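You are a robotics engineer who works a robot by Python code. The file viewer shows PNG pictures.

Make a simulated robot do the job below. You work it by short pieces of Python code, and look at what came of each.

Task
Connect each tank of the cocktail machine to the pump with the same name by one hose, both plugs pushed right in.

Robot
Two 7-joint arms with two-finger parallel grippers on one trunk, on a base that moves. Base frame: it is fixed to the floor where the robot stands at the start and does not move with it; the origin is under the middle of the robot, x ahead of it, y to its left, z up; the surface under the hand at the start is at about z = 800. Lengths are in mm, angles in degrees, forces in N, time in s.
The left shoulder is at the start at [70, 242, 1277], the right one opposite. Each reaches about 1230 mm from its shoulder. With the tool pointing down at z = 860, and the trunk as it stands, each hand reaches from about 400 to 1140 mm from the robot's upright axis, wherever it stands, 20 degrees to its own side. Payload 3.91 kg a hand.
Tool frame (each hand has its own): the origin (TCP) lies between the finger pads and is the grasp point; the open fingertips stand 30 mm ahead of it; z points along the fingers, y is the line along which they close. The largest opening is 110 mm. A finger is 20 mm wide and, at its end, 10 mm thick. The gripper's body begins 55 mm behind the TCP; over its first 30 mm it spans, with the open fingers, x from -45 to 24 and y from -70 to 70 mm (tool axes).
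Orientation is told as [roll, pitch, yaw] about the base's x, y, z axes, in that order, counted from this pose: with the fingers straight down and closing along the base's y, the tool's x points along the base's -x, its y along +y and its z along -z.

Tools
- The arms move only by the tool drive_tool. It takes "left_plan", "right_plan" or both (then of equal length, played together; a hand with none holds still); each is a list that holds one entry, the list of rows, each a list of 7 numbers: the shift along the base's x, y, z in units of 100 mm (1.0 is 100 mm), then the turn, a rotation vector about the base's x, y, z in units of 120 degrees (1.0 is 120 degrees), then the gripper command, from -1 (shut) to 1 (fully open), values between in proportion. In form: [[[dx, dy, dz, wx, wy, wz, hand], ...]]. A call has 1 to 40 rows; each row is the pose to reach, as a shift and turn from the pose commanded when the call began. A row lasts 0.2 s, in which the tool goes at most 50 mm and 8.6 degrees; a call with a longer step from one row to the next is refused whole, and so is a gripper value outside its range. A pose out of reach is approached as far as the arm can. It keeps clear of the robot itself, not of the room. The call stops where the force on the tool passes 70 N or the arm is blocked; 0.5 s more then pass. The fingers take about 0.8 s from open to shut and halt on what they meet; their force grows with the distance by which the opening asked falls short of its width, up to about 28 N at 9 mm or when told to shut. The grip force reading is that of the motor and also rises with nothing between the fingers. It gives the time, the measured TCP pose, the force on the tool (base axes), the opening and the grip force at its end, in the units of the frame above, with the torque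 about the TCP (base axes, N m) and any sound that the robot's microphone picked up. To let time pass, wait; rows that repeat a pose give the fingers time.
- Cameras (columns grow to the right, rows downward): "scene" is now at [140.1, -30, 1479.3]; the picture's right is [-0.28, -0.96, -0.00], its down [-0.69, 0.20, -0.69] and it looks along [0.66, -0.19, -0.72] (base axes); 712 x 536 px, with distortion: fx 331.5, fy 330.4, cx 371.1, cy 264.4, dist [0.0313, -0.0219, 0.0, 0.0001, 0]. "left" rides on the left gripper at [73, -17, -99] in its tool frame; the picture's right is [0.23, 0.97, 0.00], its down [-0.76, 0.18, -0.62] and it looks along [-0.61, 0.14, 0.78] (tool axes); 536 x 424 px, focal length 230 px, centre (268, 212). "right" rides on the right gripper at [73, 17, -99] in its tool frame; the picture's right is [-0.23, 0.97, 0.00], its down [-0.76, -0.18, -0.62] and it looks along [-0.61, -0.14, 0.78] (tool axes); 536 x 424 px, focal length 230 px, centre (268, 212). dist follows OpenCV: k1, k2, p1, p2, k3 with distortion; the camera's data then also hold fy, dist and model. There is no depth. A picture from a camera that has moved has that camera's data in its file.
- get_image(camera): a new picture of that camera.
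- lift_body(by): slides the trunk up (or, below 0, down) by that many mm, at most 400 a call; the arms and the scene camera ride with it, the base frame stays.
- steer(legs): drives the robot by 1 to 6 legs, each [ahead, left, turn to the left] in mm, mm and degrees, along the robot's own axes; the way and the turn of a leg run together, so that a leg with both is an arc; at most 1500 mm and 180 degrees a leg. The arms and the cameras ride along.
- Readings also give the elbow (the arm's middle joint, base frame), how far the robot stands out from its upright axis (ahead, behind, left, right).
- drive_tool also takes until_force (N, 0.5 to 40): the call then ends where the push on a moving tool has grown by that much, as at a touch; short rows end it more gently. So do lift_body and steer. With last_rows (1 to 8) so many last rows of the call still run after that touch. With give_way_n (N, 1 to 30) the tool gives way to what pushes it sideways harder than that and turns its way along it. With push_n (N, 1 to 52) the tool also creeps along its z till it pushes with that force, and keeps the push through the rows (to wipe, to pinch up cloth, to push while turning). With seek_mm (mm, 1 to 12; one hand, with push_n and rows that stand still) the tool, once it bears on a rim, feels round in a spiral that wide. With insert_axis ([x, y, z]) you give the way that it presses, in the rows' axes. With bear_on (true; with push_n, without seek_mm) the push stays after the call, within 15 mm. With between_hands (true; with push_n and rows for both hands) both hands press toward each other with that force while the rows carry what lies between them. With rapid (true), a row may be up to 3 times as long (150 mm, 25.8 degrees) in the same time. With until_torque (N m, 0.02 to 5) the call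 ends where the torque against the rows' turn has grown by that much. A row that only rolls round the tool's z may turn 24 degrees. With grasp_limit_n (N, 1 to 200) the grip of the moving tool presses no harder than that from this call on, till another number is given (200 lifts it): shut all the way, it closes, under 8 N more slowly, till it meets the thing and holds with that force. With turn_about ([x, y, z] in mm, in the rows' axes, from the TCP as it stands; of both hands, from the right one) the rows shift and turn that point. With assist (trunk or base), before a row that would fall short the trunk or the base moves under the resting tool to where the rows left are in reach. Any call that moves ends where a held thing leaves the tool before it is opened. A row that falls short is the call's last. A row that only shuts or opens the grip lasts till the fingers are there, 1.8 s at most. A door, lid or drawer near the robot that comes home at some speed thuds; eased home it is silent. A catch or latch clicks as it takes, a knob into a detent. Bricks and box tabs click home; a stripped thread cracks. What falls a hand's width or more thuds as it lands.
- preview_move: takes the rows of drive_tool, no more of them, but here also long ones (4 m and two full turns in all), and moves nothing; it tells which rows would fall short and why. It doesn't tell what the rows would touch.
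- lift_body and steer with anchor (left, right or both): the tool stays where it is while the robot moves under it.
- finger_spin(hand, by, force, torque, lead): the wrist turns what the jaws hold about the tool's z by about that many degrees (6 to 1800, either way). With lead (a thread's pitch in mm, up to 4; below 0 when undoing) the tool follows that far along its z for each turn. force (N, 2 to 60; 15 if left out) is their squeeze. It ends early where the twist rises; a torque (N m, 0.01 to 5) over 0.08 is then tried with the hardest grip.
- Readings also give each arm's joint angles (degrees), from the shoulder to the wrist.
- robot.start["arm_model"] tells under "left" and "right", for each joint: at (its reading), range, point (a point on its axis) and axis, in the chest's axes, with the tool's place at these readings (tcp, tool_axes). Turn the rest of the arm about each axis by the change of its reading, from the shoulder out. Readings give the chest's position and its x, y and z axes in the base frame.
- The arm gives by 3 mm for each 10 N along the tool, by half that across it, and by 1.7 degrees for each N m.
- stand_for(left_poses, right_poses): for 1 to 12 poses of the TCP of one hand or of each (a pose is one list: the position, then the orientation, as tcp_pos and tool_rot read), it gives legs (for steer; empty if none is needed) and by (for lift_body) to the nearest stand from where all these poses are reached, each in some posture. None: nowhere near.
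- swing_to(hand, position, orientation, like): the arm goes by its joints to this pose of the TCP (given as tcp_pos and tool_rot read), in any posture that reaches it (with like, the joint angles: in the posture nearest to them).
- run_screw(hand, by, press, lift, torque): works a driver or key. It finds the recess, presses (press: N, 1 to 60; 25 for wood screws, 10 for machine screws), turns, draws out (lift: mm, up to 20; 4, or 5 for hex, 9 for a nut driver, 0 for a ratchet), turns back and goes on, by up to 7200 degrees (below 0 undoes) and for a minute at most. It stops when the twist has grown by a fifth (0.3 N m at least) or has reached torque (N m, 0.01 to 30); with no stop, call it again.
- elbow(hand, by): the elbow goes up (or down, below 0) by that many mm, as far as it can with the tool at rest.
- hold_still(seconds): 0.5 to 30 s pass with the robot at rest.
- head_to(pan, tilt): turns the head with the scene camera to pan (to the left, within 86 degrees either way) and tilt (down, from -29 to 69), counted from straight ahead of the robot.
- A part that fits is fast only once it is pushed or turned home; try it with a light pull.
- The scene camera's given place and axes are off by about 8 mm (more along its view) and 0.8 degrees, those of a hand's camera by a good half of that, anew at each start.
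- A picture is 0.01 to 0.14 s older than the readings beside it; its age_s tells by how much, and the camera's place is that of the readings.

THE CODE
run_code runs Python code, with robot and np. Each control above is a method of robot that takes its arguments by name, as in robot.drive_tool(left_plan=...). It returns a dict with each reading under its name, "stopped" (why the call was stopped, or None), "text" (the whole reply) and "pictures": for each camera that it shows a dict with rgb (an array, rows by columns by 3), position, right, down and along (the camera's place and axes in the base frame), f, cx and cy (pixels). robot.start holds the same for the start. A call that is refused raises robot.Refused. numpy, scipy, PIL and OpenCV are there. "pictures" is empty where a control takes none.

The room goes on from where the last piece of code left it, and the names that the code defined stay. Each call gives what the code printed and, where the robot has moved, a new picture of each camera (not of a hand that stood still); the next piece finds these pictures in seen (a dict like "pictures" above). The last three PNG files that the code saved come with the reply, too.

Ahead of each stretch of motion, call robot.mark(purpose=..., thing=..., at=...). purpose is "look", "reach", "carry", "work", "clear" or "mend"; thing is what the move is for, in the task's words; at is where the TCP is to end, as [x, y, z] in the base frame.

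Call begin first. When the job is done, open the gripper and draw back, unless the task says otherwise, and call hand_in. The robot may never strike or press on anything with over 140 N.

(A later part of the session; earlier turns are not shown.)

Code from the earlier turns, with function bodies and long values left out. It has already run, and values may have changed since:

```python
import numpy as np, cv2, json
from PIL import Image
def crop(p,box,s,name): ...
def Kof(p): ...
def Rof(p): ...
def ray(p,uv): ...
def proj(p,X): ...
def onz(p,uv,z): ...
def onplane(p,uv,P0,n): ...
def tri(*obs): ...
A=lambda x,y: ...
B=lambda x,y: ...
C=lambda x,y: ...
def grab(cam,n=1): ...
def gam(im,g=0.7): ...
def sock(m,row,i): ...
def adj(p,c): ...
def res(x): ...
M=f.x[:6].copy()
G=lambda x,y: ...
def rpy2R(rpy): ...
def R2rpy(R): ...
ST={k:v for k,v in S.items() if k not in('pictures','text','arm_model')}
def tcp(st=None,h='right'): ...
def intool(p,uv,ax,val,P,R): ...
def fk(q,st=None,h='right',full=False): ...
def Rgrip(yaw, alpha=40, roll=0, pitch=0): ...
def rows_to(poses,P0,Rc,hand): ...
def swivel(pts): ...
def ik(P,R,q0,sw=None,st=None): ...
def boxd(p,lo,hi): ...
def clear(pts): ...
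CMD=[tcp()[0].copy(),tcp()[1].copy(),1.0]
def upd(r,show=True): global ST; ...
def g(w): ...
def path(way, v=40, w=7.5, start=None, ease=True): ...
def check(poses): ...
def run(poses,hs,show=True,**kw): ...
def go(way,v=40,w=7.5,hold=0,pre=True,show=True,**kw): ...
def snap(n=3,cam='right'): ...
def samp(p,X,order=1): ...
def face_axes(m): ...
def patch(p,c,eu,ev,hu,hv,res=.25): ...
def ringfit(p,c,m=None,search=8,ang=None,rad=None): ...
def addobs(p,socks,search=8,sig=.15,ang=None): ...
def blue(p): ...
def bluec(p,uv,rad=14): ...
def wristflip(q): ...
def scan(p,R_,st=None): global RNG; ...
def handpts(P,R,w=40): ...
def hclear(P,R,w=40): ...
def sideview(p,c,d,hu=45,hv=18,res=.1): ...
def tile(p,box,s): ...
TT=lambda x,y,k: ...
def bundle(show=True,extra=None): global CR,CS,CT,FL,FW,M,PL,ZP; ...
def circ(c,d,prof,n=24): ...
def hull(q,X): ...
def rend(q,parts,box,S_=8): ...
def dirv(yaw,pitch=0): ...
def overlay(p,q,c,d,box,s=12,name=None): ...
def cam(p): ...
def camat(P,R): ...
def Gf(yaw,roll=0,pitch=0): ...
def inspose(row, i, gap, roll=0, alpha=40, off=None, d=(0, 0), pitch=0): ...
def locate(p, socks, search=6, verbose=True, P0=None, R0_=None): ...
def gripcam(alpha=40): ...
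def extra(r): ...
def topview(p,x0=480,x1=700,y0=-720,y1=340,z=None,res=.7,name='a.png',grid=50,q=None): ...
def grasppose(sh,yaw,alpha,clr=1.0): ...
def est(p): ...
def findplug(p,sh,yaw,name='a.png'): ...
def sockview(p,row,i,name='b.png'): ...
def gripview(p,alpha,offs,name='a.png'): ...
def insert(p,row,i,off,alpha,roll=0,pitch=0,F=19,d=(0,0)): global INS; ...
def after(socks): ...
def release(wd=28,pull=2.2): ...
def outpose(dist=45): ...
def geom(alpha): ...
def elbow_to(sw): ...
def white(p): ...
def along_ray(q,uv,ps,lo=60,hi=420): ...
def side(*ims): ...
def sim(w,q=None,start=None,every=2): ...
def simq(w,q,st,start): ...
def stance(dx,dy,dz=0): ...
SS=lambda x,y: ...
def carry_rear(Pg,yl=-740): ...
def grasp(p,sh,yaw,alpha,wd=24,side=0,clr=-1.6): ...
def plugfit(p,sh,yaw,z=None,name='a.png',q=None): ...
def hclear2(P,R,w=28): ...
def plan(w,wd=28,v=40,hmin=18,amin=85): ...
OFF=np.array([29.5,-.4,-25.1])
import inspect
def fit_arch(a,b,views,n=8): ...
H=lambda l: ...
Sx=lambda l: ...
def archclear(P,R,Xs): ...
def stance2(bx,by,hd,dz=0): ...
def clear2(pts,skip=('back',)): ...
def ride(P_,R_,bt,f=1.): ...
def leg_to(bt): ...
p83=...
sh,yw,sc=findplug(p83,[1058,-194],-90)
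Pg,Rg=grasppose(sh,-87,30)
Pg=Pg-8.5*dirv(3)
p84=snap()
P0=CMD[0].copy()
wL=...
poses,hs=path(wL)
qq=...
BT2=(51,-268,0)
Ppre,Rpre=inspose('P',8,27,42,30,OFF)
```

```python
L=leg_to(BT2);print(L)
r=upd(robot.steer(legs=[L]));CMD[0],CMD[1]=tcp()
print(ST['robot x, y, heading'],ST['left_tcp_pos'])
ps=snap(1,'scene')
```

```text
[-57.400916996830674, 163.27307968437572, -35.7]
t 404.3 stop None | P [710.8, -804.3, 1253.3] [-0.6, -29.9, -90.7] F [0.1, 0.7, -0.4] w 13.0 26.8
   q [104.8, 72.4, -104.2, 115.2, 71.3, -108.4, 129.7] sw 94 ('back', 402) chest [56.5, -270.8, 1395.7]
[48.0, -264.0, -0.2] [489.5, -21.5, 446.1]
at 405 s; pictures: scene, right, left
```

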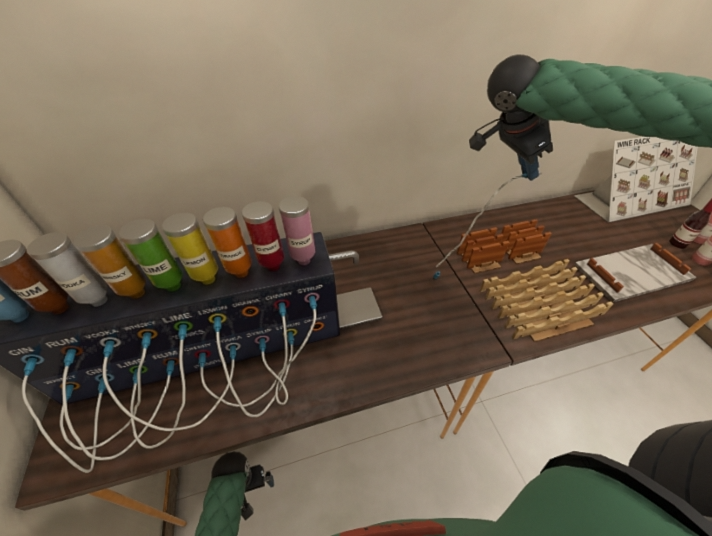

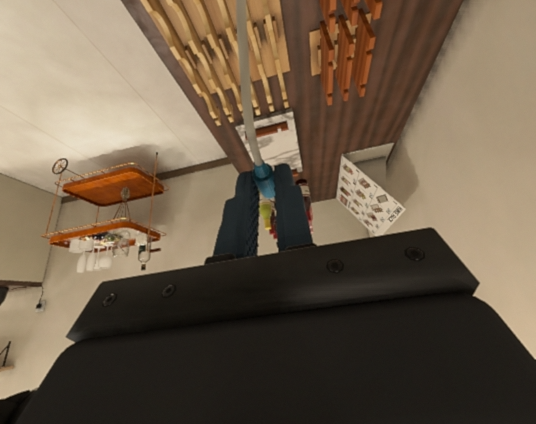

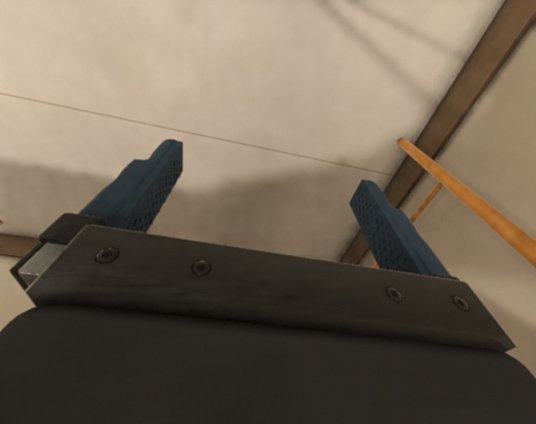

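```python
Ppre,Rpre=inspose('P',8,27,42,30,OFF)
w1=[([800,-775,1250],Rgrip(-42,30),-1),([840,-690,1248],Rgrip(10,30),-1),([787,-600,1240],Rgrip(64,30),-1),([765,-533,1175],Rgrip(74,30),-1)]
w2=[([705,-478,1105],Rgrip(74,30),-1),([642,-435,1020],Rgrip(60,30,10),-1),([614,-388,940],Rgrip(38,30,28),-1),([616,-345,900],Rgrip(14,30,42),-1),(Ppre,Rpre,-1)]
q=sim(w1,every=4);q=sim(w2,q=q,start=w1[-1],every=2)
if plan(w1,14,v=36):
    r=go(w1,v=36)
```

```text
0 [ 721. -804. 1253.] [ 105.   72. -104.  114.   70. -106.  125.] 0.0 sw 94 ('back', 395) ('rack', 322)
4 [ 778. -788. 1251.] [ 104.   71. -105.  113.   64.  -92.   99.] 0.0 sw 95 ('back', 383) ('back', 283)
8 [ 814. -760. 1249.] [ 104.   71. -105.  112.   65.  -77.   74.] 0.0 sw 94 ('back', 380) ('back', 262)
12 [ 838. -708. 1249.] [ 103.   70. -104.  111.   72.  -65.   46.] 0.0 sw 95 ('back', 369) ('back', 250)
16 [ 830. -663. 1247.] [ 102.   69. -102.  110.   86.  -58.   14.] 0.0 sw 94 ('back', 365) ('back', 246)
20 [ 795. -616. 1242.] [  99.   69. -100.  111.  101.  -59.  -18.] 0.0 sw 93 ('back', 368) ('spout', 235)
24 [ 765. -533. 1175.] [  94.   64. -101.  114.  103.  -55.  -30.] 0.0 sw 96 ('tanks', 312) ('spout', 134)
0 [ 752. -520. 1160.] [  93.   64. -102.  116.  101.  -54.  -27.] 0.0 sw 96 ('tanks', 294) ('spout', 117)
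2 [ 708. -480. 1108.] [  90.   62. -105.  121.   92.  -49.  -19.] 0.0 sw 98 ('tanks', 244) ('spout', 65)
4 [ 660. -449. 1048.] [  85.   61. -107.  125.   82.  -44.   -1.] 0.0 sw 99 ('tanks', 223) ('mach', 72)
6 [ 631. -422.  996.] [  79.   59. -107.  125.   75.  -38.   16.] 0.0 sw 100 ('mach', 211) ('mach', 62)
8 [ 616. -398.  954.] [  71.   58. -106.  124.   69.  -33.   32.] 0.0 sw 99 ('mach', 190) ('mach', 58)
10 [ 614. -375.  925.] [  62.   56. -100.  123.   58.  -29.   51.] 0.0 sw 95 ('mach', 182) ('mach', 52)
12 [ 615. -353.  904.] [ 49.  55. -88. 122.  42. -28.  72.] 0.0 sw 87 ('mach', 182) ('mach', 50)
14 [ 628. -325.  894.] [ 36.  50. -76. 122.  24. -37.  91.] 0.0 sw 75 ('mach', 170) ('mach', 36)
15 [ 634. -319.  892.] [ 34.  48. -74. 122.  20. -40.  94.] 0.0 sw 72 ('mach', 165) ('mach', 30)
plan 25 (('tanks', 312), array([  94.,   64., -101.,  114.,  103.,  -55.,  -30.]), np.float64(0.0)) (134, 'spout')
every row is in reach
t 413.6 stop None | P [763.7, -530.3, 1176.1] [0.4, -30.3, 73.9] F [-0.2, -0.5, -1.1] w 13.0 27.9
   q [94.6, 64.2, -101.6, 114.6, 103.0, -55.0, -29.1] sw 96 ('tanks', 309) chest [57.0, -267.1, 1397.0]
   + right joints allow a turn about the tool's z of [200.0, -140.0]
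at 414 s; pictures: scene, right
```

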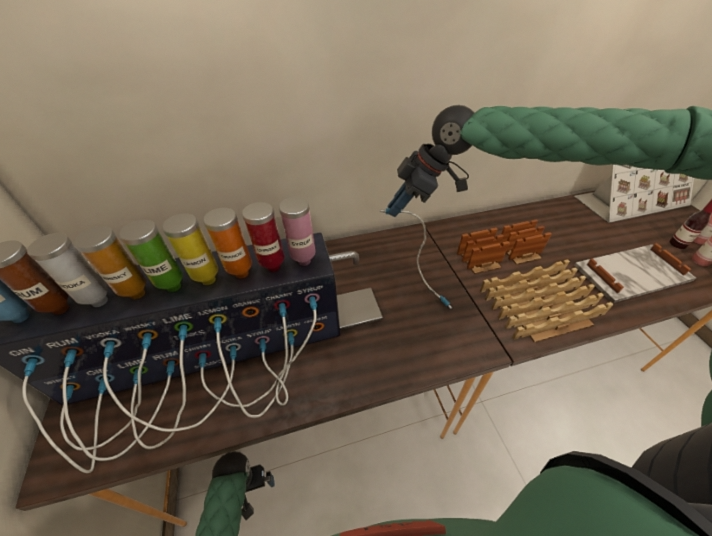

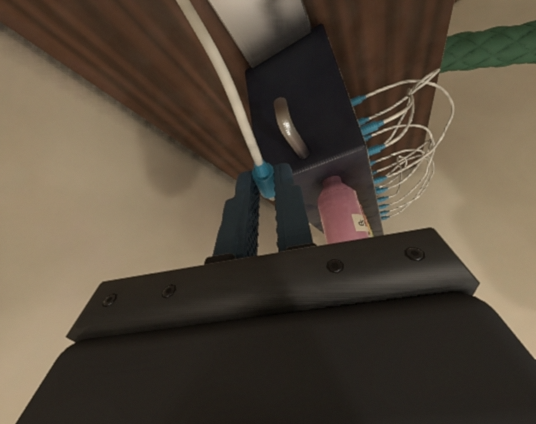

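```python
pl_=np.array([(688,-302,993),(651,-302,993),(600,-296,978),(560,-278,940),(528,-256,890)],float)
XS=np.vstack([a+(b-a)*np.linspace(0,1,12)[:,None] for a,b in zip(pl_,pl_[1:])])
w2=[([702,-460,1108],Rgrip(74,30),-1),([636,-408,1028],Rgrip(60,30,12),-1),([613,-378,942],Rgrip(38,30,30),-1),([616,-345,900],Rgrip(14,30,42),-1),(Ppre,Rpre,-1)]
poses,hs=path(w2,24,6);print([archclear(a,b,{'S':XS})['S'] for a,b in poses],archclear(*inspose('P',8,0,42,30,OFF),{'S':XS}))
if plan(w2,14,v=24):
    r=go(w2,v=24,w=6)
    p85=snap();locate(p85,['P7','P6','P5','T7','T6'])
    Image.fromarray(side(gripview(p85,30,[[29.5,-.4,-25.1,0]],None),sockview(p85,'P',8,None))).save('a.png')
```

```text
[('fing', 254), ('fing', 232), ('fing', 210), ('fing', 190), ('fing', 170), ('fing', 151), ('fing', 133), ('fing', 115), ('fing', 98), ('fing', 85), ('fing', 74), ('fing', 66), ('fing', 62), ('fing', 62), ('fing', 65), ('fing', 68), ('body', 65), ('body', 59), ('body', 55), ('body', 50), ('body', 39), ('body', 24), ('body', 17)] {'S': ('body', 22)}
plan 21 (('mach', 165), array([ 34.,  48., -74., 122.,  20., -40.,  94.]), np.float64(0.0)) (30, 'mach')
every row is in reach
t 419.2 stop None | P [632.4, -316.6, 892.9] [46.5, -21.8, -21.1] F [0.5, -0.2, -0.4] w 13.0 28.6
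   q [35.5, 48.4, -75.8, 122.5, 18.7, -39.9, 96.7] sw 73 ('mach', 167) chest [55.7, -265.1, 1397.9]
   + right joints allow a turn about the tool's z of [150.0, -350.0]
   P7 [324.1 147.1] [-0.4  0.6] 182
   P6 [369.   93.4] [-1.2  0.6] 139
   P5 [409.7  44.8] [-2.3  0.5] 116
   T7 [468.1 225.2] [-0.7 -0.5] 54
   T6 [514.9 152.3] [-1.5 -1.4] 127
  corr [-1.9  -0.83 -0.07  0.09 -0.13  0.08] res [-0.03  0.08 -0.13  0.1  -0.01 -0.04 -0.25 -0.51  0.72  0.25] Pc-Pp [-2.71 -0.18  1.43]
at 419 s; pictures: scene, right, a.png
```

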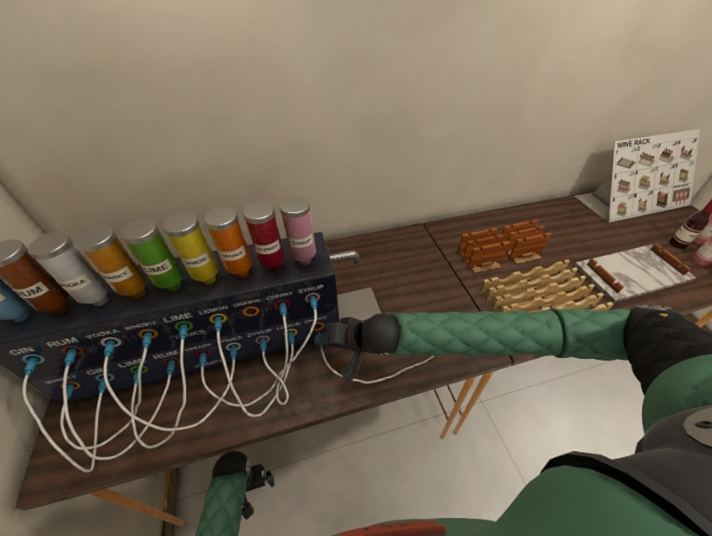

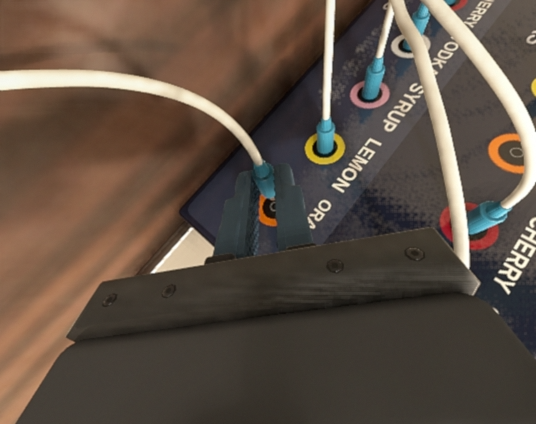

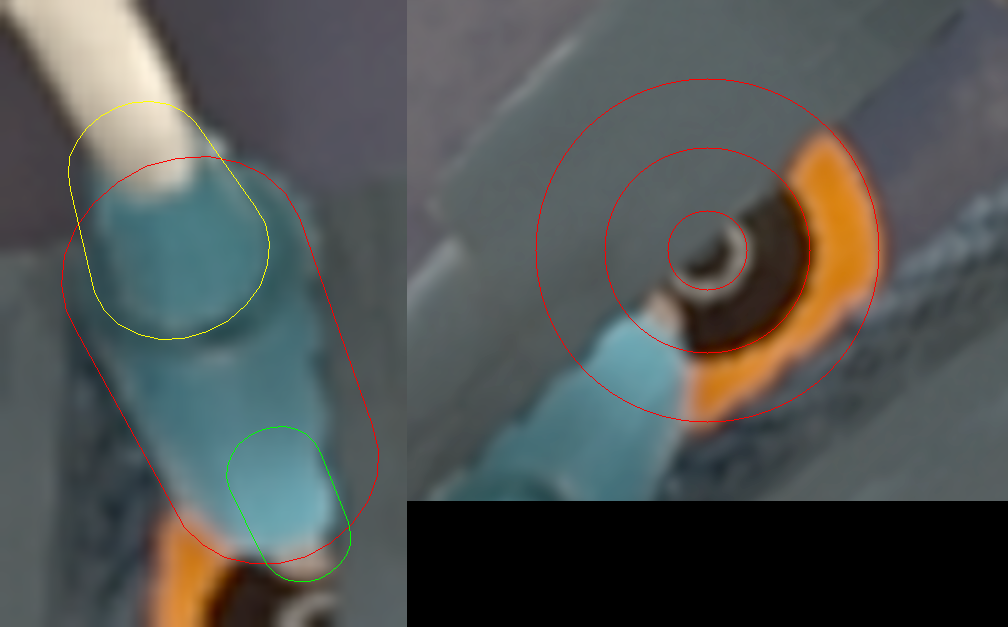

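```python
locate(p85,['P7','P6','P5','T7'],verbose=False)
r=insert(p85,'P',8,[29.4,-.4,-25.2],30,roll=42)
p86,o=after(['P7','P6','P5','T7'])
ps=snap(3,'scene');topview(ps,480,820,-820,-250,res=.6,name='a.png')
```

```text
gap 31.4 lateral [ 0.  -1.4 -1.2] turn [-0.4  0.1  0.1]
t 422.4 stop stopped in row 13 (right hand): the force on the tool changed by as much as was asked; the commanded pose now lies on the row's line, as far along as the tool got | P [664.0, -317.4, 894.2] [45.7, -21.4, -20.3] F [-3.6, -0.9, 1.8] w 13.0 27.7
   q [39.1, 47.6, -77.1, 119.3, 23.5, -38.6, 94.2] sw 75 ('mach', 137) chest [55.3, -265.4, 1398.3]
   + right joints allow a turn about the tool's z of [150.0, -350.0]
   + heard snap
   + stopped in row 13 (right hand) the force on the tool changed by as much as was asked; the commanded pose now lies on the row's line, as far along as the tool got
socket in grip frame [ 30.5  -0.9 -26.1] planned [ 29.4  -0.4 -25.2] heard snap fingers front 24.9
at 422 s; pictures: scene, right, a.png
```

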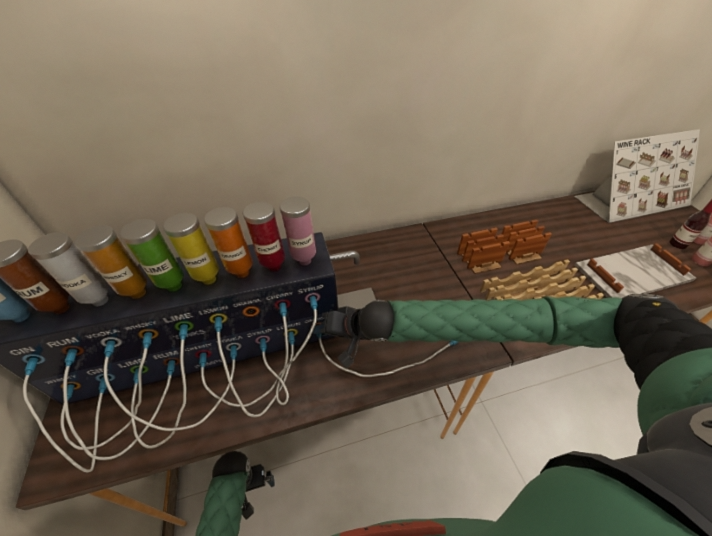

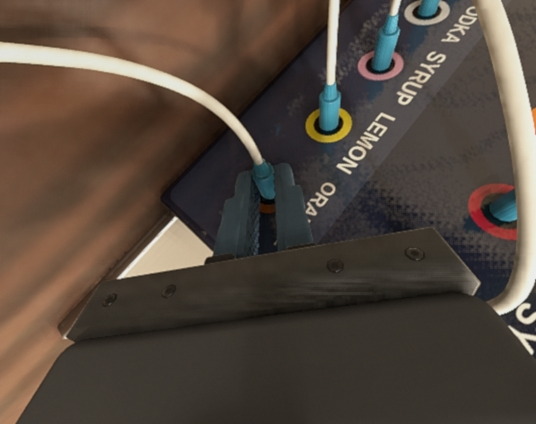

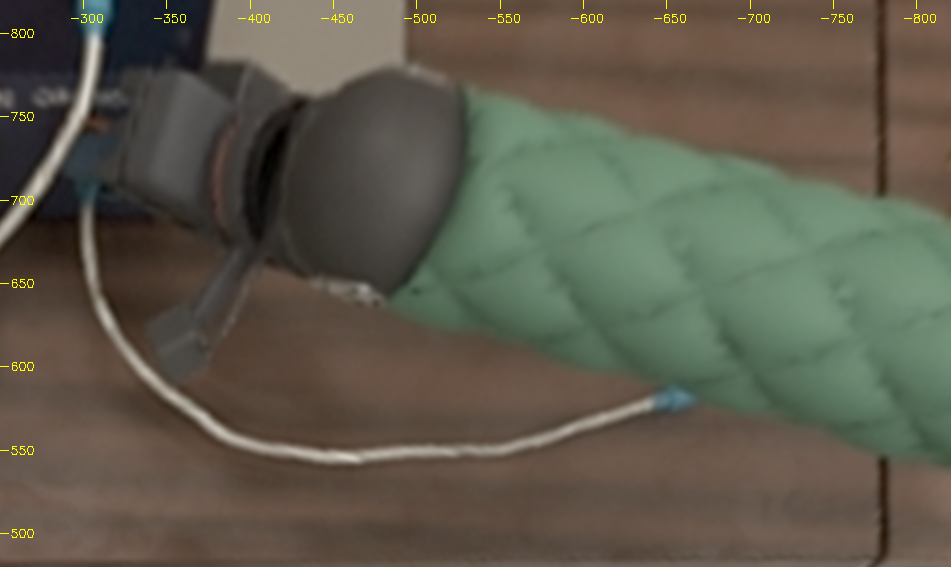

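```python
robot.mark(purpose='work',thing='light pull on the ORANGE pump plug',at=[float(x) for x in CMD[0]])
r=release(26,pull=2.8)
p87=snap();locate(p87,['P7','P6','P5'])
q=camat(p87['Pl'],p87['Rl']);n_=face_axes(M)[0]
ims=[]
for i in (8,7,6):
    c=sock(M,'P',i);uv=proj(q,c-18*n_)[0].round().astype(int);ims.append(overlay(p87,q,c,n_,(uv[0]-20,uv[1]-32,uv[0]+20,uv[1]+32),10))
Image.fromarray(side(*ims)).save('a.png')
```

```text
pull [3.7, 0.32, 0.15] []
open 25.5 [1.1, -0.1, 0.0] []
   P7 [328.9 122.3] [-1.   1.1] 167
   P6 [381.4  61.7] [-2.  1.] 147
   P5 [428.7   7.1] [-2.6  0.9] 125
  corr [-1.77 -0.23 -0.29  0.04  0.   -0.01] res [-0.07  0.02  0.07 -0.08  0.    0.06] Pc-Pp [-3.14 -0.29  0.47]
at 425 s; pictures: scene, right, a.png
```

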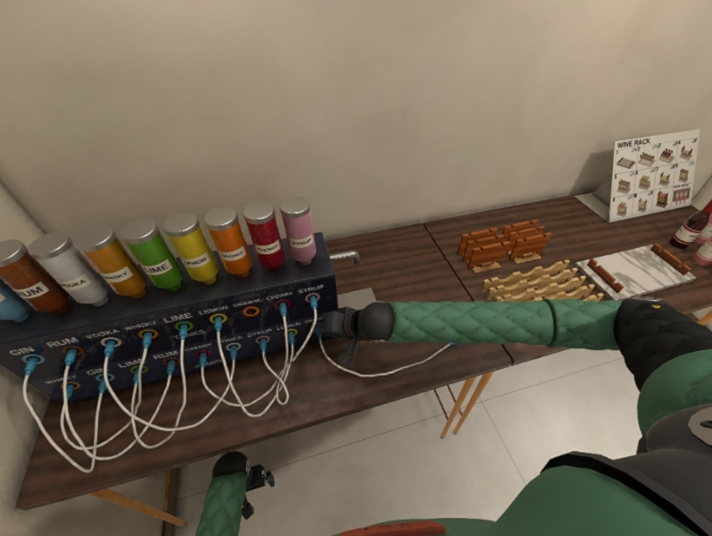

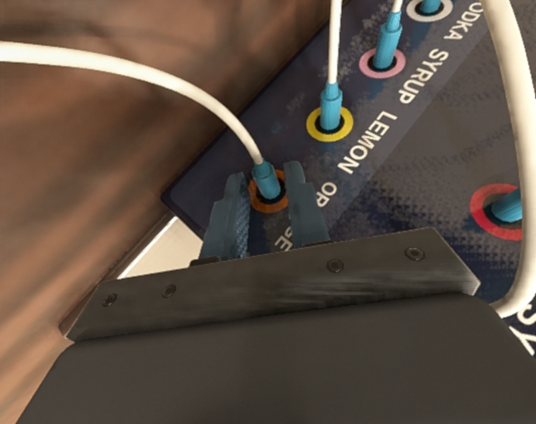

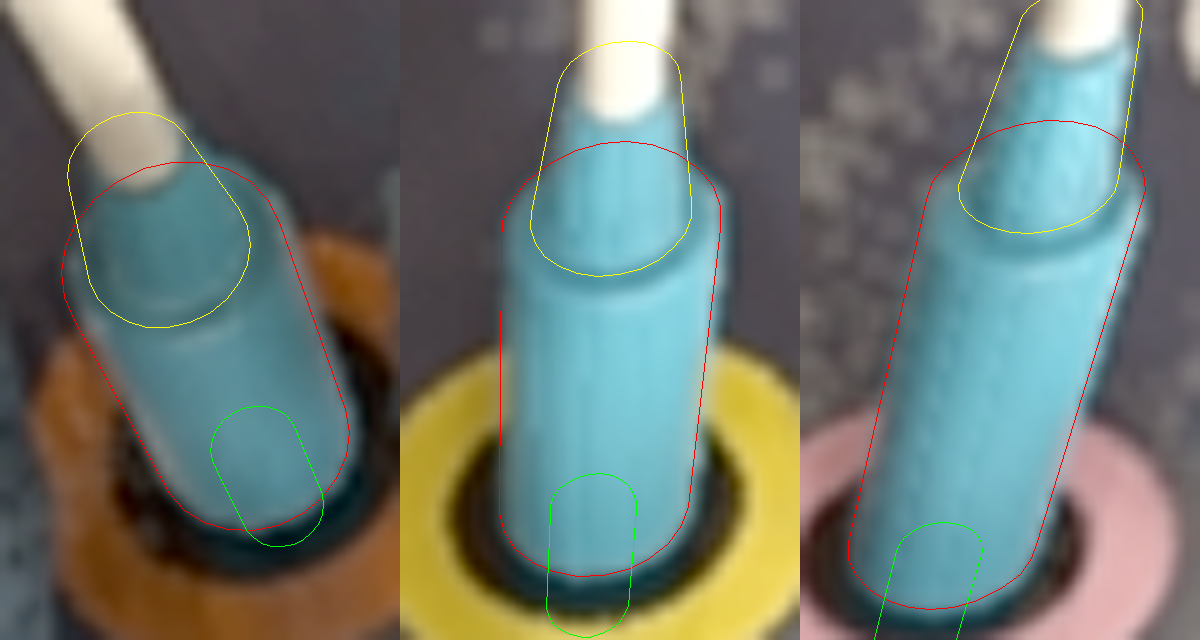

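```python
shg=[587,-678];ywg=-78
Pg,Rg=grasppose(shg,ywg,30);pre=Pg+[0,0,46]-12*dirv(ywg)
w=[(outpose(48),CMD[1],g(26)),([606,-455,950],Rgrip(-20,30,26),g(28)),([584,-580,922],Rgrip(-60,30,6),g(28)),(pre,Rg,g(28))]
sim(w)
if plan(w,28,hmin=15):
    robot.mark(purpose='reach',thing='free plug of the ORANGE hose',at=[float(x) for x in Pg])
    r=go(w,v=36)
    p88=snap();sh,yw,sc=findplug(p88,shg,ywg);print(sh,yw,sc)
```

```text
0 [ 651. -330.  911.] [ 39.  50. -76. 122.  24. -39.  95.] 0.0 sw 76 ('mach', 155) ('mach', 13)
2 [ 624. -383.  939.] [ 37.  55. -74. 129.  20. -49. 100.] 0.0 sw 78 ('mach', 202) ('mach', 37)
4 [ 608. -446.  950.] [ 36.  59. -73. 133.  16. -63. 107.] 0.0 sw 80 ('mach', 238) ('mach', 88)
6 [ 598. -491.  948.] [ 35.  60. -72. 135.  17. -75. 113.] 0.0 sw 80 ('mach', 247) ('table', 114)
8 [ 591. -529.  940.] [ 35.  60. -71. 134.  19. -86. 119.] 0.0 sw 80 ('mach', 242) ('table', 107)
10 [ 586. -565.  927.] [ 34.  59. -69. 131.  22. -96. 126.] 0.0 sw 80 ('mach', 230) ('table', 96)
12 [ 581. -607.  905.] [  33.   60.  -68.  127.   27. -101.  132.] 0.0 sw 81 ('mach', 224) ('table', 75)
14 [ 579. -638.  877.] [  31.   60.  -66.  123.   31. -103.  137.] 0.0 sw 82 ('rack', 209) ('table', 48)
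plan 15 (('mach', 155), array([  31.,   60.,  -66.,  123.,   31., -103.,  137.]), np.float64(0.0)) (36, 'mach')
every row is in reach
t 428.4 stop None | P [579.5, -639.5, 875.1] [0.3, -30.0, -78.3] F [0.0, -0.3, -0.6] w 27.4 0.2
   q [29.4, 59.2, -64.4, 122.9, 30.0, -103.8, 137.1] sw 80 ('rack', 210) chest [54.8, -267.1, 1398.1]
   + right joints allow a turn about the tool's z of [110.0, -340.0]
[ 589.5 -677.5  806.8] -75.15943236386522 13.47
at 428 s; pictures: scene, right, a.png
```

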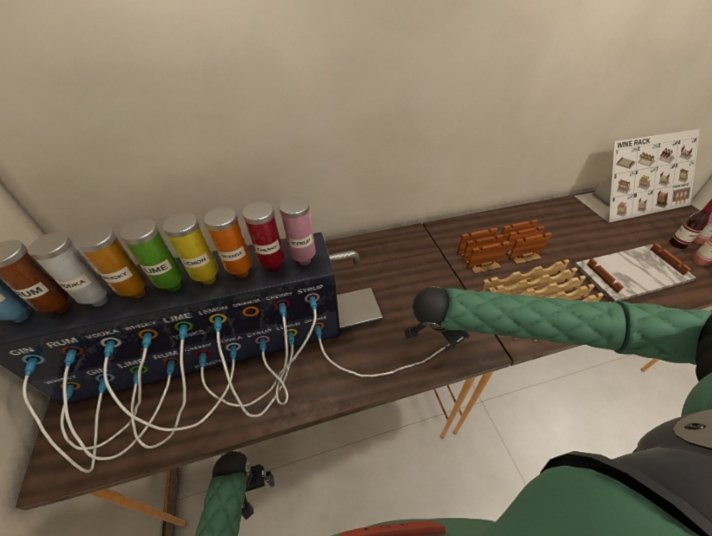

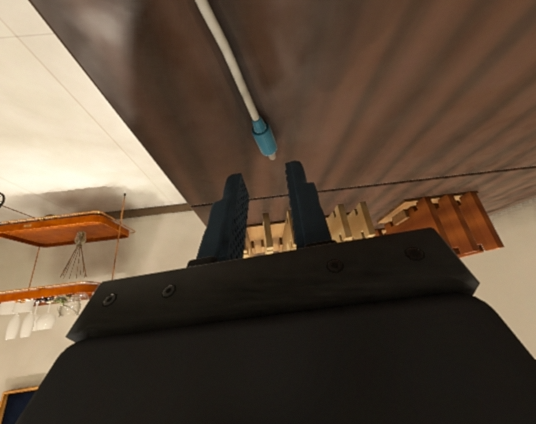

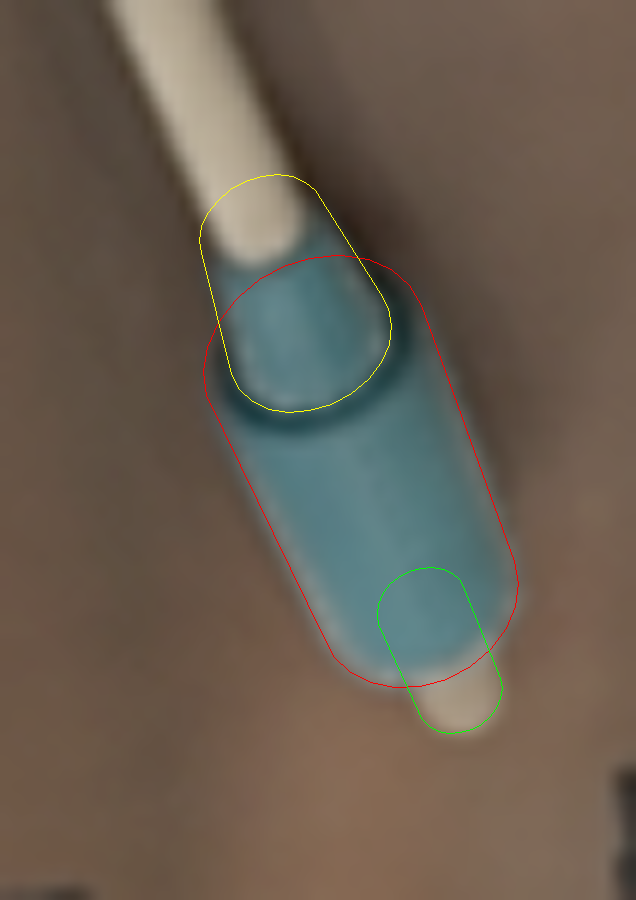

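```python
r=grasp(p88,sh,yw,30,28)
p89=snap();gripview(p89,30,[[29.5,-.4,-25.1,0]])
```

```text
pose err [ 0.1 -0.7 -1.9]
touch [583.8, -649.1, 831.5] [0.1, 0.4, 0.5] aim [ 582.1 -649.6  828.5]
t 431.9 stop None | P [582.7, -649.6, 832.0] [0.4, -29.9, -75.4] F [0.9, 0.3, 0.2] w 12.4 28.0
   q [27.5, 58.7, -65.7, 119.2, 26.6, -98.4, 134.2] sw 82 ('rack', 187) chest [54.6, -267.1, 1398.1]
   + right joints allow a turn about the tool's z of [110.0, -340.0]
at 432 s; pictures: scene, right, a.png
```

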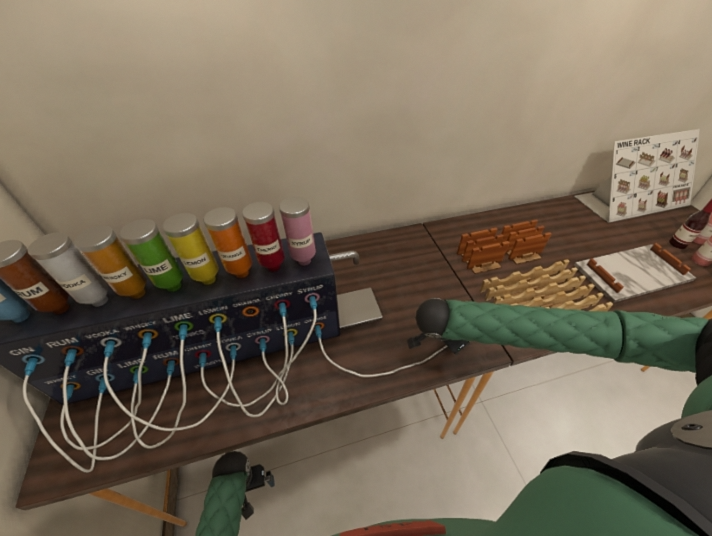

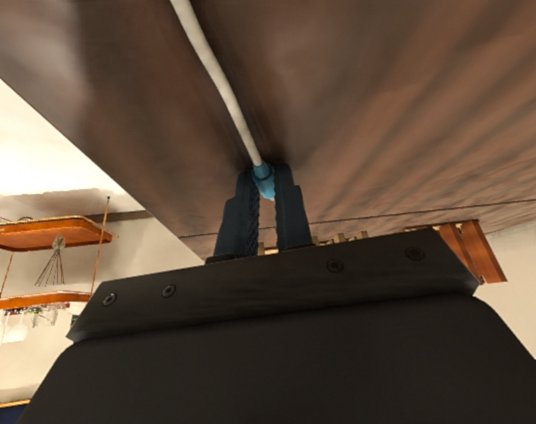

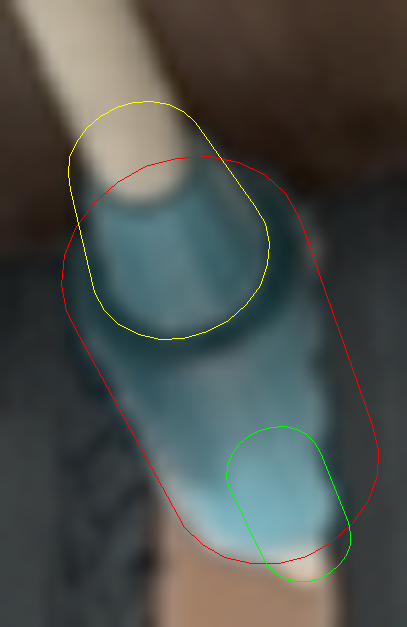

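```python
Ppre,Rpre=inspose('T',6,27,0,30,OFF);P0=CMD[0].copy()
w=[(P0+[0,14,55],Rgrip(-72,30),-1),([592,-520,1008],Rgrip(-40,32),-1),([590,-385,1066],Rgrip(-15,33),-1),([594,-245,1068],Rgrip(-3,31),-1),([614,-172,1044],Rgrip(0,30),-1),(Ppre,Rpre,-1)]
if plan(w,14,v=32,hmin=20):
    robot.mark(purpose='carry',thing='free plug of the ORANGE hose to the ORANGE tank',at=[float(x) for x in Ppre])
    r=go(w,v=32)
    p90=snap();locate(p90,['T5','T7','T4','T8','P5','P6','P7'])
    Image.fromarray(side(gripview(p90,30,[[29.5,-.4,-25.1,0]],None),sockview(p90,'T',6,None))).save('a.png')
```

```text
plan 21 (('mach', 158), array([  53.,   20.,  -80.,  120.,   26., -103.,   86.]), np.float64(0.0)) (31, 'mach')
every row is in reach
t 437.0 stop None | P [633.8, -162.1, 1018.4] [0.4, -30.1, 0.3] F [-0.6, 0.2, -0.7] w 12.4 27.9
   q [52.3, 19.8, -79.9, 121.3, 25.8, -103.6, 86.0] sw 61 ('mach', 160) chest [56.0, -263.2, 1396.9]
   + right joints allow a turn about the tool's z of [140.0, -320.0]
   T5 [363.1 189.6] [-0.4  1.3] 127
   T7 [199.4 222.2] [1.4 1.4] 62
   T4 [458.7 170.6] [-1.1  1.2] 76
   T8 [128.7 236.1] [2.3 1.4] 120
   P5 [328.9  82.4] [-0.5  2.6] 117
   P6 [260.5 100.6] [0.4 2.7] 109
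   P7 [197.6 117.3] [1.3 2.8] 116
  corr [-2.18 -0.2  -0.41  0.02 -0.02 -0.06] res [ 0.03  0.   -0.02 -0.09 -0.05 -0.02 -0.05  0.03  0.11 -0.01  0.04  0.04 -0.05  0.05] Pc-Pp [-4.1  -0.71 -0.61]
at 437 s; pictures: scene, right, a.png
```

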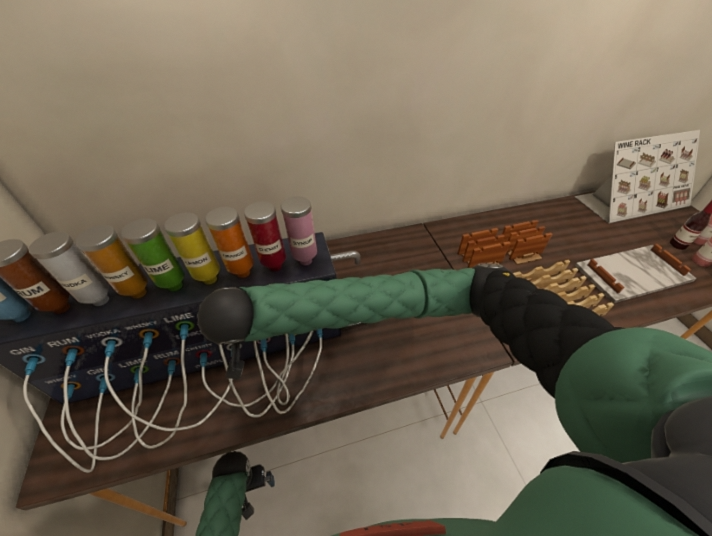

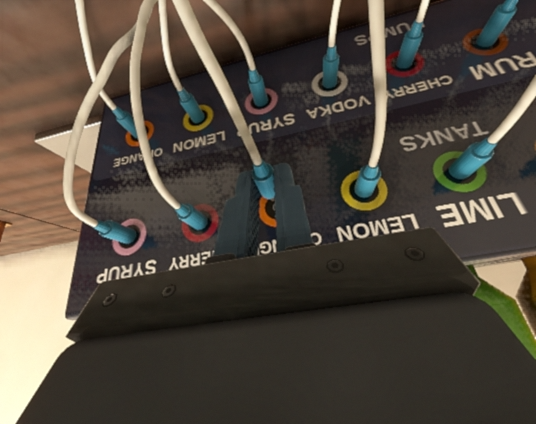

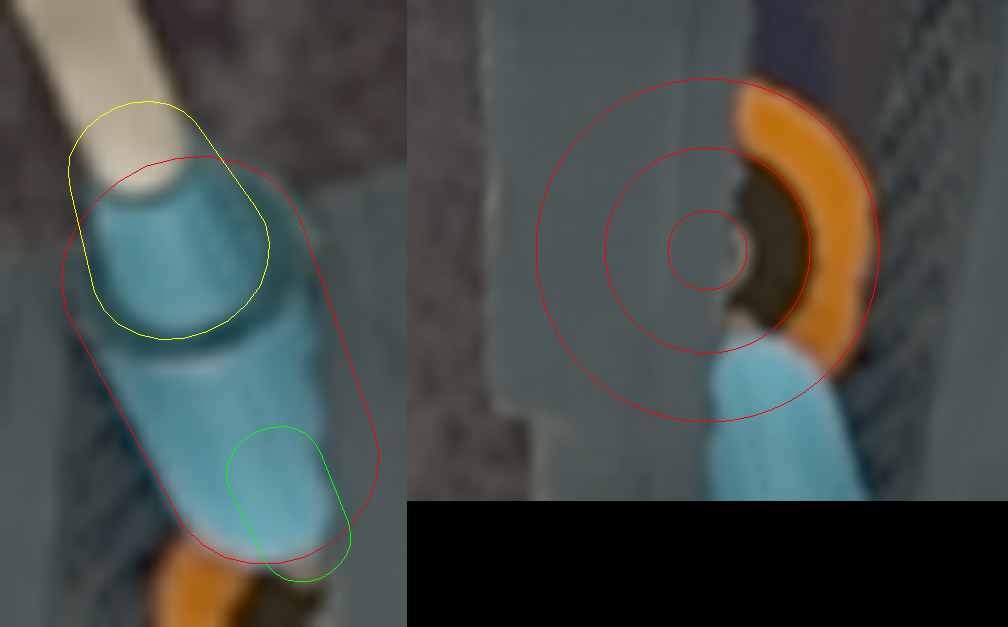

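```python
r=insert(p90,'T',6,[29.9,-.4,-25.2],30)
p91,o=after(['T5','T7','T4','P5','P6','P7'])
```

```text
gap 29.9 lateral [-0.   0.8  1. ] turn [-0.3  0.1 -0.1]
t 440.4 stop stopped in row 13 (right hand): the force on the tool changed by as much as was asked; the commanded pose now lies on the row's line, as far along as the tool got | P [664.2, -160.9, 1018.7] [-0.1, -29.4, 0.7] F [-2.7, 0.1, 0.4] w 12.4 27.9
   q [53.4, 19.6, -78.6, 118.1, 27.7, -101.9, 83.7] sw 62 ('mach', 145) chest [56.0, -263.2, 1396.5]
   + right joints allow a turn about the tool's z of [140.0, -310.0]
   + heard snap
   + stopped in row 13 (right hand) the force on the tool changed by as much as was asked; the commanded pose now lies on the row's line, as far along as the tool got
socket in grip frame [ 29.5  -0.4 -25.8] planned [ 29.9  -0.4 -25.2] heard snap fingers front 24.9
at 440 s; pictures: scene, right
```

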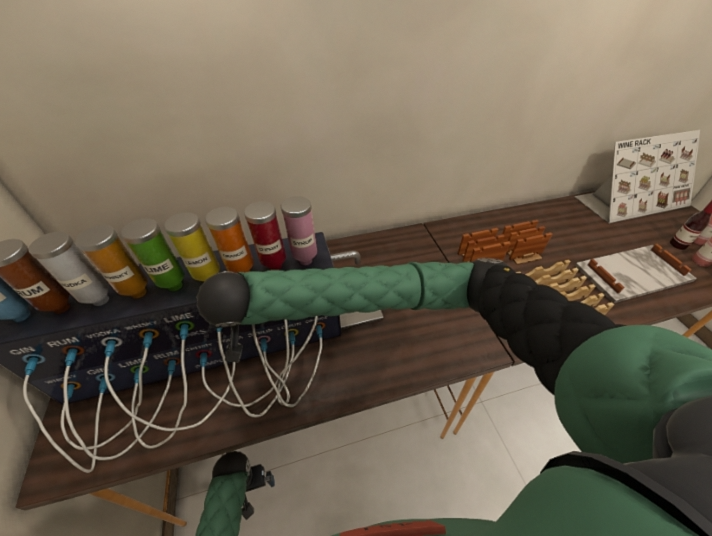

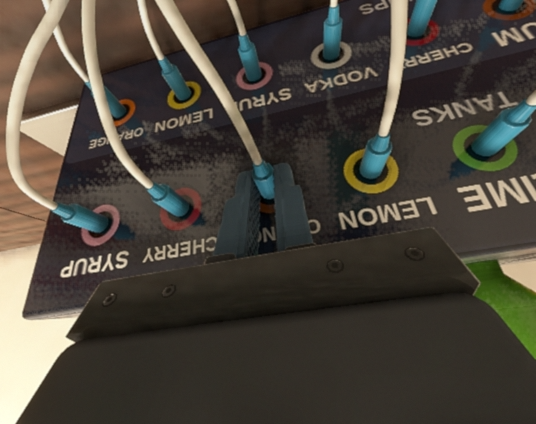

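```python
robot.mark(purpose='work',thing='light pull on the ORANGE tank plug',at=[float(x) for x in CMD[0]])
r=release(26,pull=2.8)
p92=snap()
w=[(outpose(52),CMD[1],g(26)),([604,-260,1092],Rgrip(-4,38),g(55)),([600,-420,1110],Rgrip(-6,40),g(90)),([600,-570,1120],Rgrip(-6,40),1)]
sim(w)
if plan(w,28,hmin=10):
    robot.mark(purpose='clear',thing='hand away from the cocktail machine',at=[600.,-570.,1120.])
    r=go(w,v=36)
    ps=snap(6,'scene');crop(ps,(0,270,350,490),4,'a.png')
```

```text
pull [3.08, 0.28, -1.18] []
open 26.1 [-0.9, 0.7, -0.9] []
0 [ 651. -161. 1043.] [  54.   20.  -78.  120.   29. -104.   84.] 0.0 sw 62 ('tanks', 152) ('mach', 13)
2 [ 618. -193. 1080.] [  55.   22.  -77.  128.   27. -110.   88.] 0.0 sw 62 ('tanks', 183) ('mach', 45)
4 [ 603. -279. 1095.] [  54.   32.  -77.  136.   23. -110.   89.] 0.0 sw 66 ('tanks', 221) ('mach', 61)
6 [ 601. -357. 1104.] [  53.   42.  -75.  141.   24. -105.   87.] 0.0 sw 70 ('tanks', 239) ('mach', 68)
8 [ 600. -435. 1111.] [  47.   52.  -67.  144.   25. -100.   82.] 3.0 sw 72 ('tanks', 254) ('mach', 97)
10 [ 600. -513. 1117.] [ 20.  52. -34. 144.  24. -98.  62.] 12.1 sw 59 ('rack', 276) ('spout', 161)
12 [ 600. -570. 1120.] [  8.  51. -17. 144.  27. -94.  52.] 9.1 sw 56 ('rack', 295) ('spout', 190)
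plan 13 (('tanks', 152), array([  8.,  51., -17., 144.,  27., -94.,  52.]), np.float64(9.1)) (45, 'mach')
right hand would fall short: row 9, 10, 11, 12, 13 (row 9: joint 4 at its end (1 is at the shoulder); short by 5.0 mm and 0.0 degrees; the last pose is in reach with the trunk moved by 50.0 mm; with assist the robot looks for a place from which the rows are in reach)
at 442 s; pictures: scene, right
```

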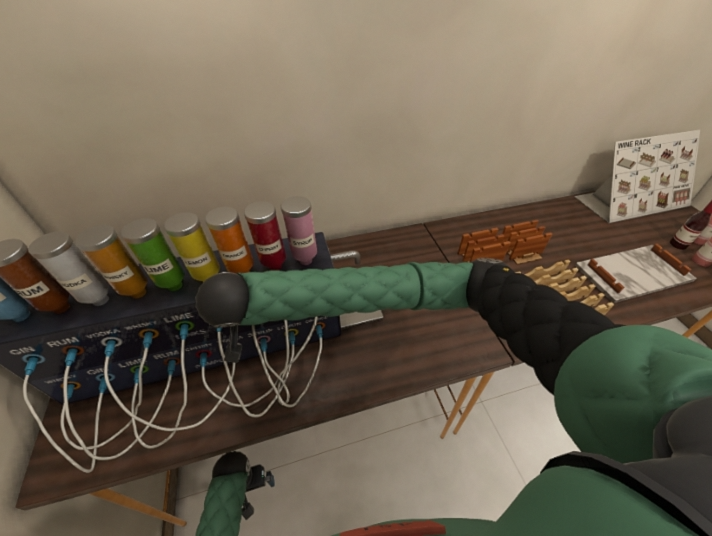

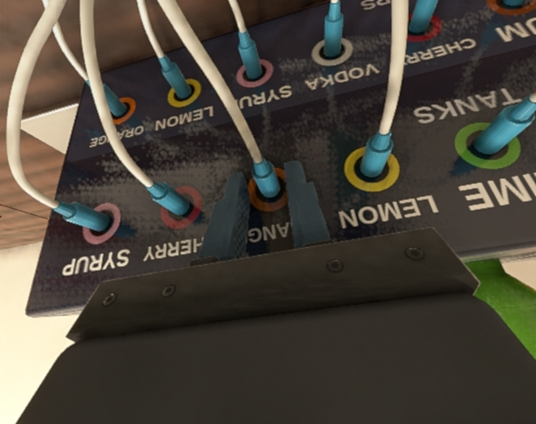

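```python
w=[(outpose(52),CMD[1],g(26)),([610,-260,1086],Rgrip(-8,33),g(50)),([618,-420,1095],Rgrip(-22,32),g(85)),([640,-620,1100],Rgrip(-34,30),1)]
sim(w)
if plan(w,28,hmin=10):
    robot.mark(purpose='clear',thing='hand away from the cocktail machine',at=[640.,-620.,1100.])
    r=go(w,v=36)
    ps=snap(6,'scene');crop(ps,(0,270,350,490),4,'a.png')
```

```text
0 [ 651. -161. 1042.] [  54.   20.  -78.  120.   28. -104.   84.] 0.0 sw 62 ('tanks', 152) ('mach', 12)
2 [ 622. -188. 1077.] [  54.   21.  -76.  126.   29. -111.   88.] 0.0 sw 61 ('tanks', 175) ('mach', 41)
4 [ 610. -272. 1087.] [  53.   30.  -74.  133.   28. -112.   92.] 0.0 sw 63 ('tanks', 202) ('mach', 52)
6 [ 613. -346. 1092.] [  51.   37.  -71.  136.   30. -112.   94.] 0.0 sw 65 ('tanks', 205) ('mach', 50)
8 [ 618. -420. 1095.] [  49.   45.  -67.  138.   32. -111.   95.] 0.0 sw 68 ('tanks', 202) ('mach', 73)
10 [ 624. -493. 1097.] [  48.   54.  -63.  139.   36. -106.   95.] 0.0 sw 73 ('tanks', 218) ('spout', 128)
12 [ 633. -567. 1099.] [  46.   63.  -60.  137.   39. -100.   95.] 0.0 sw 78 ('tanks', 251) ('spout', 166)
14 [ 640. -620. 1100.] [ 45.  68. -58. 136.  42. -96.  94.] 0.0 sw 81 ('tanks', 282) ('spout', 200)
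plan 15 (('tanks', 152), array([ 45.,  68., -58., 136.,  42., -96.,  94.]), np.float64(0.0)) (40, 'mach')
every row is in reach
t 446.3 stop None | P [640.3, -619.5, 1101.4] [0.2, -30.1, -33.8] F [-0.1, 0.0, 0.4] w 108.5 0.0
   q [54.1, 69.3, -68.1, 136.2, 42.8, -94.3, 97.1] sw 85 ('tanks', 281) chest [56.3, -266.1, 1395.8]
   + right joints allow a turn about the tool's z of [80.0, -280.0]
at 446 s; pictures: scene, right, a.png
```

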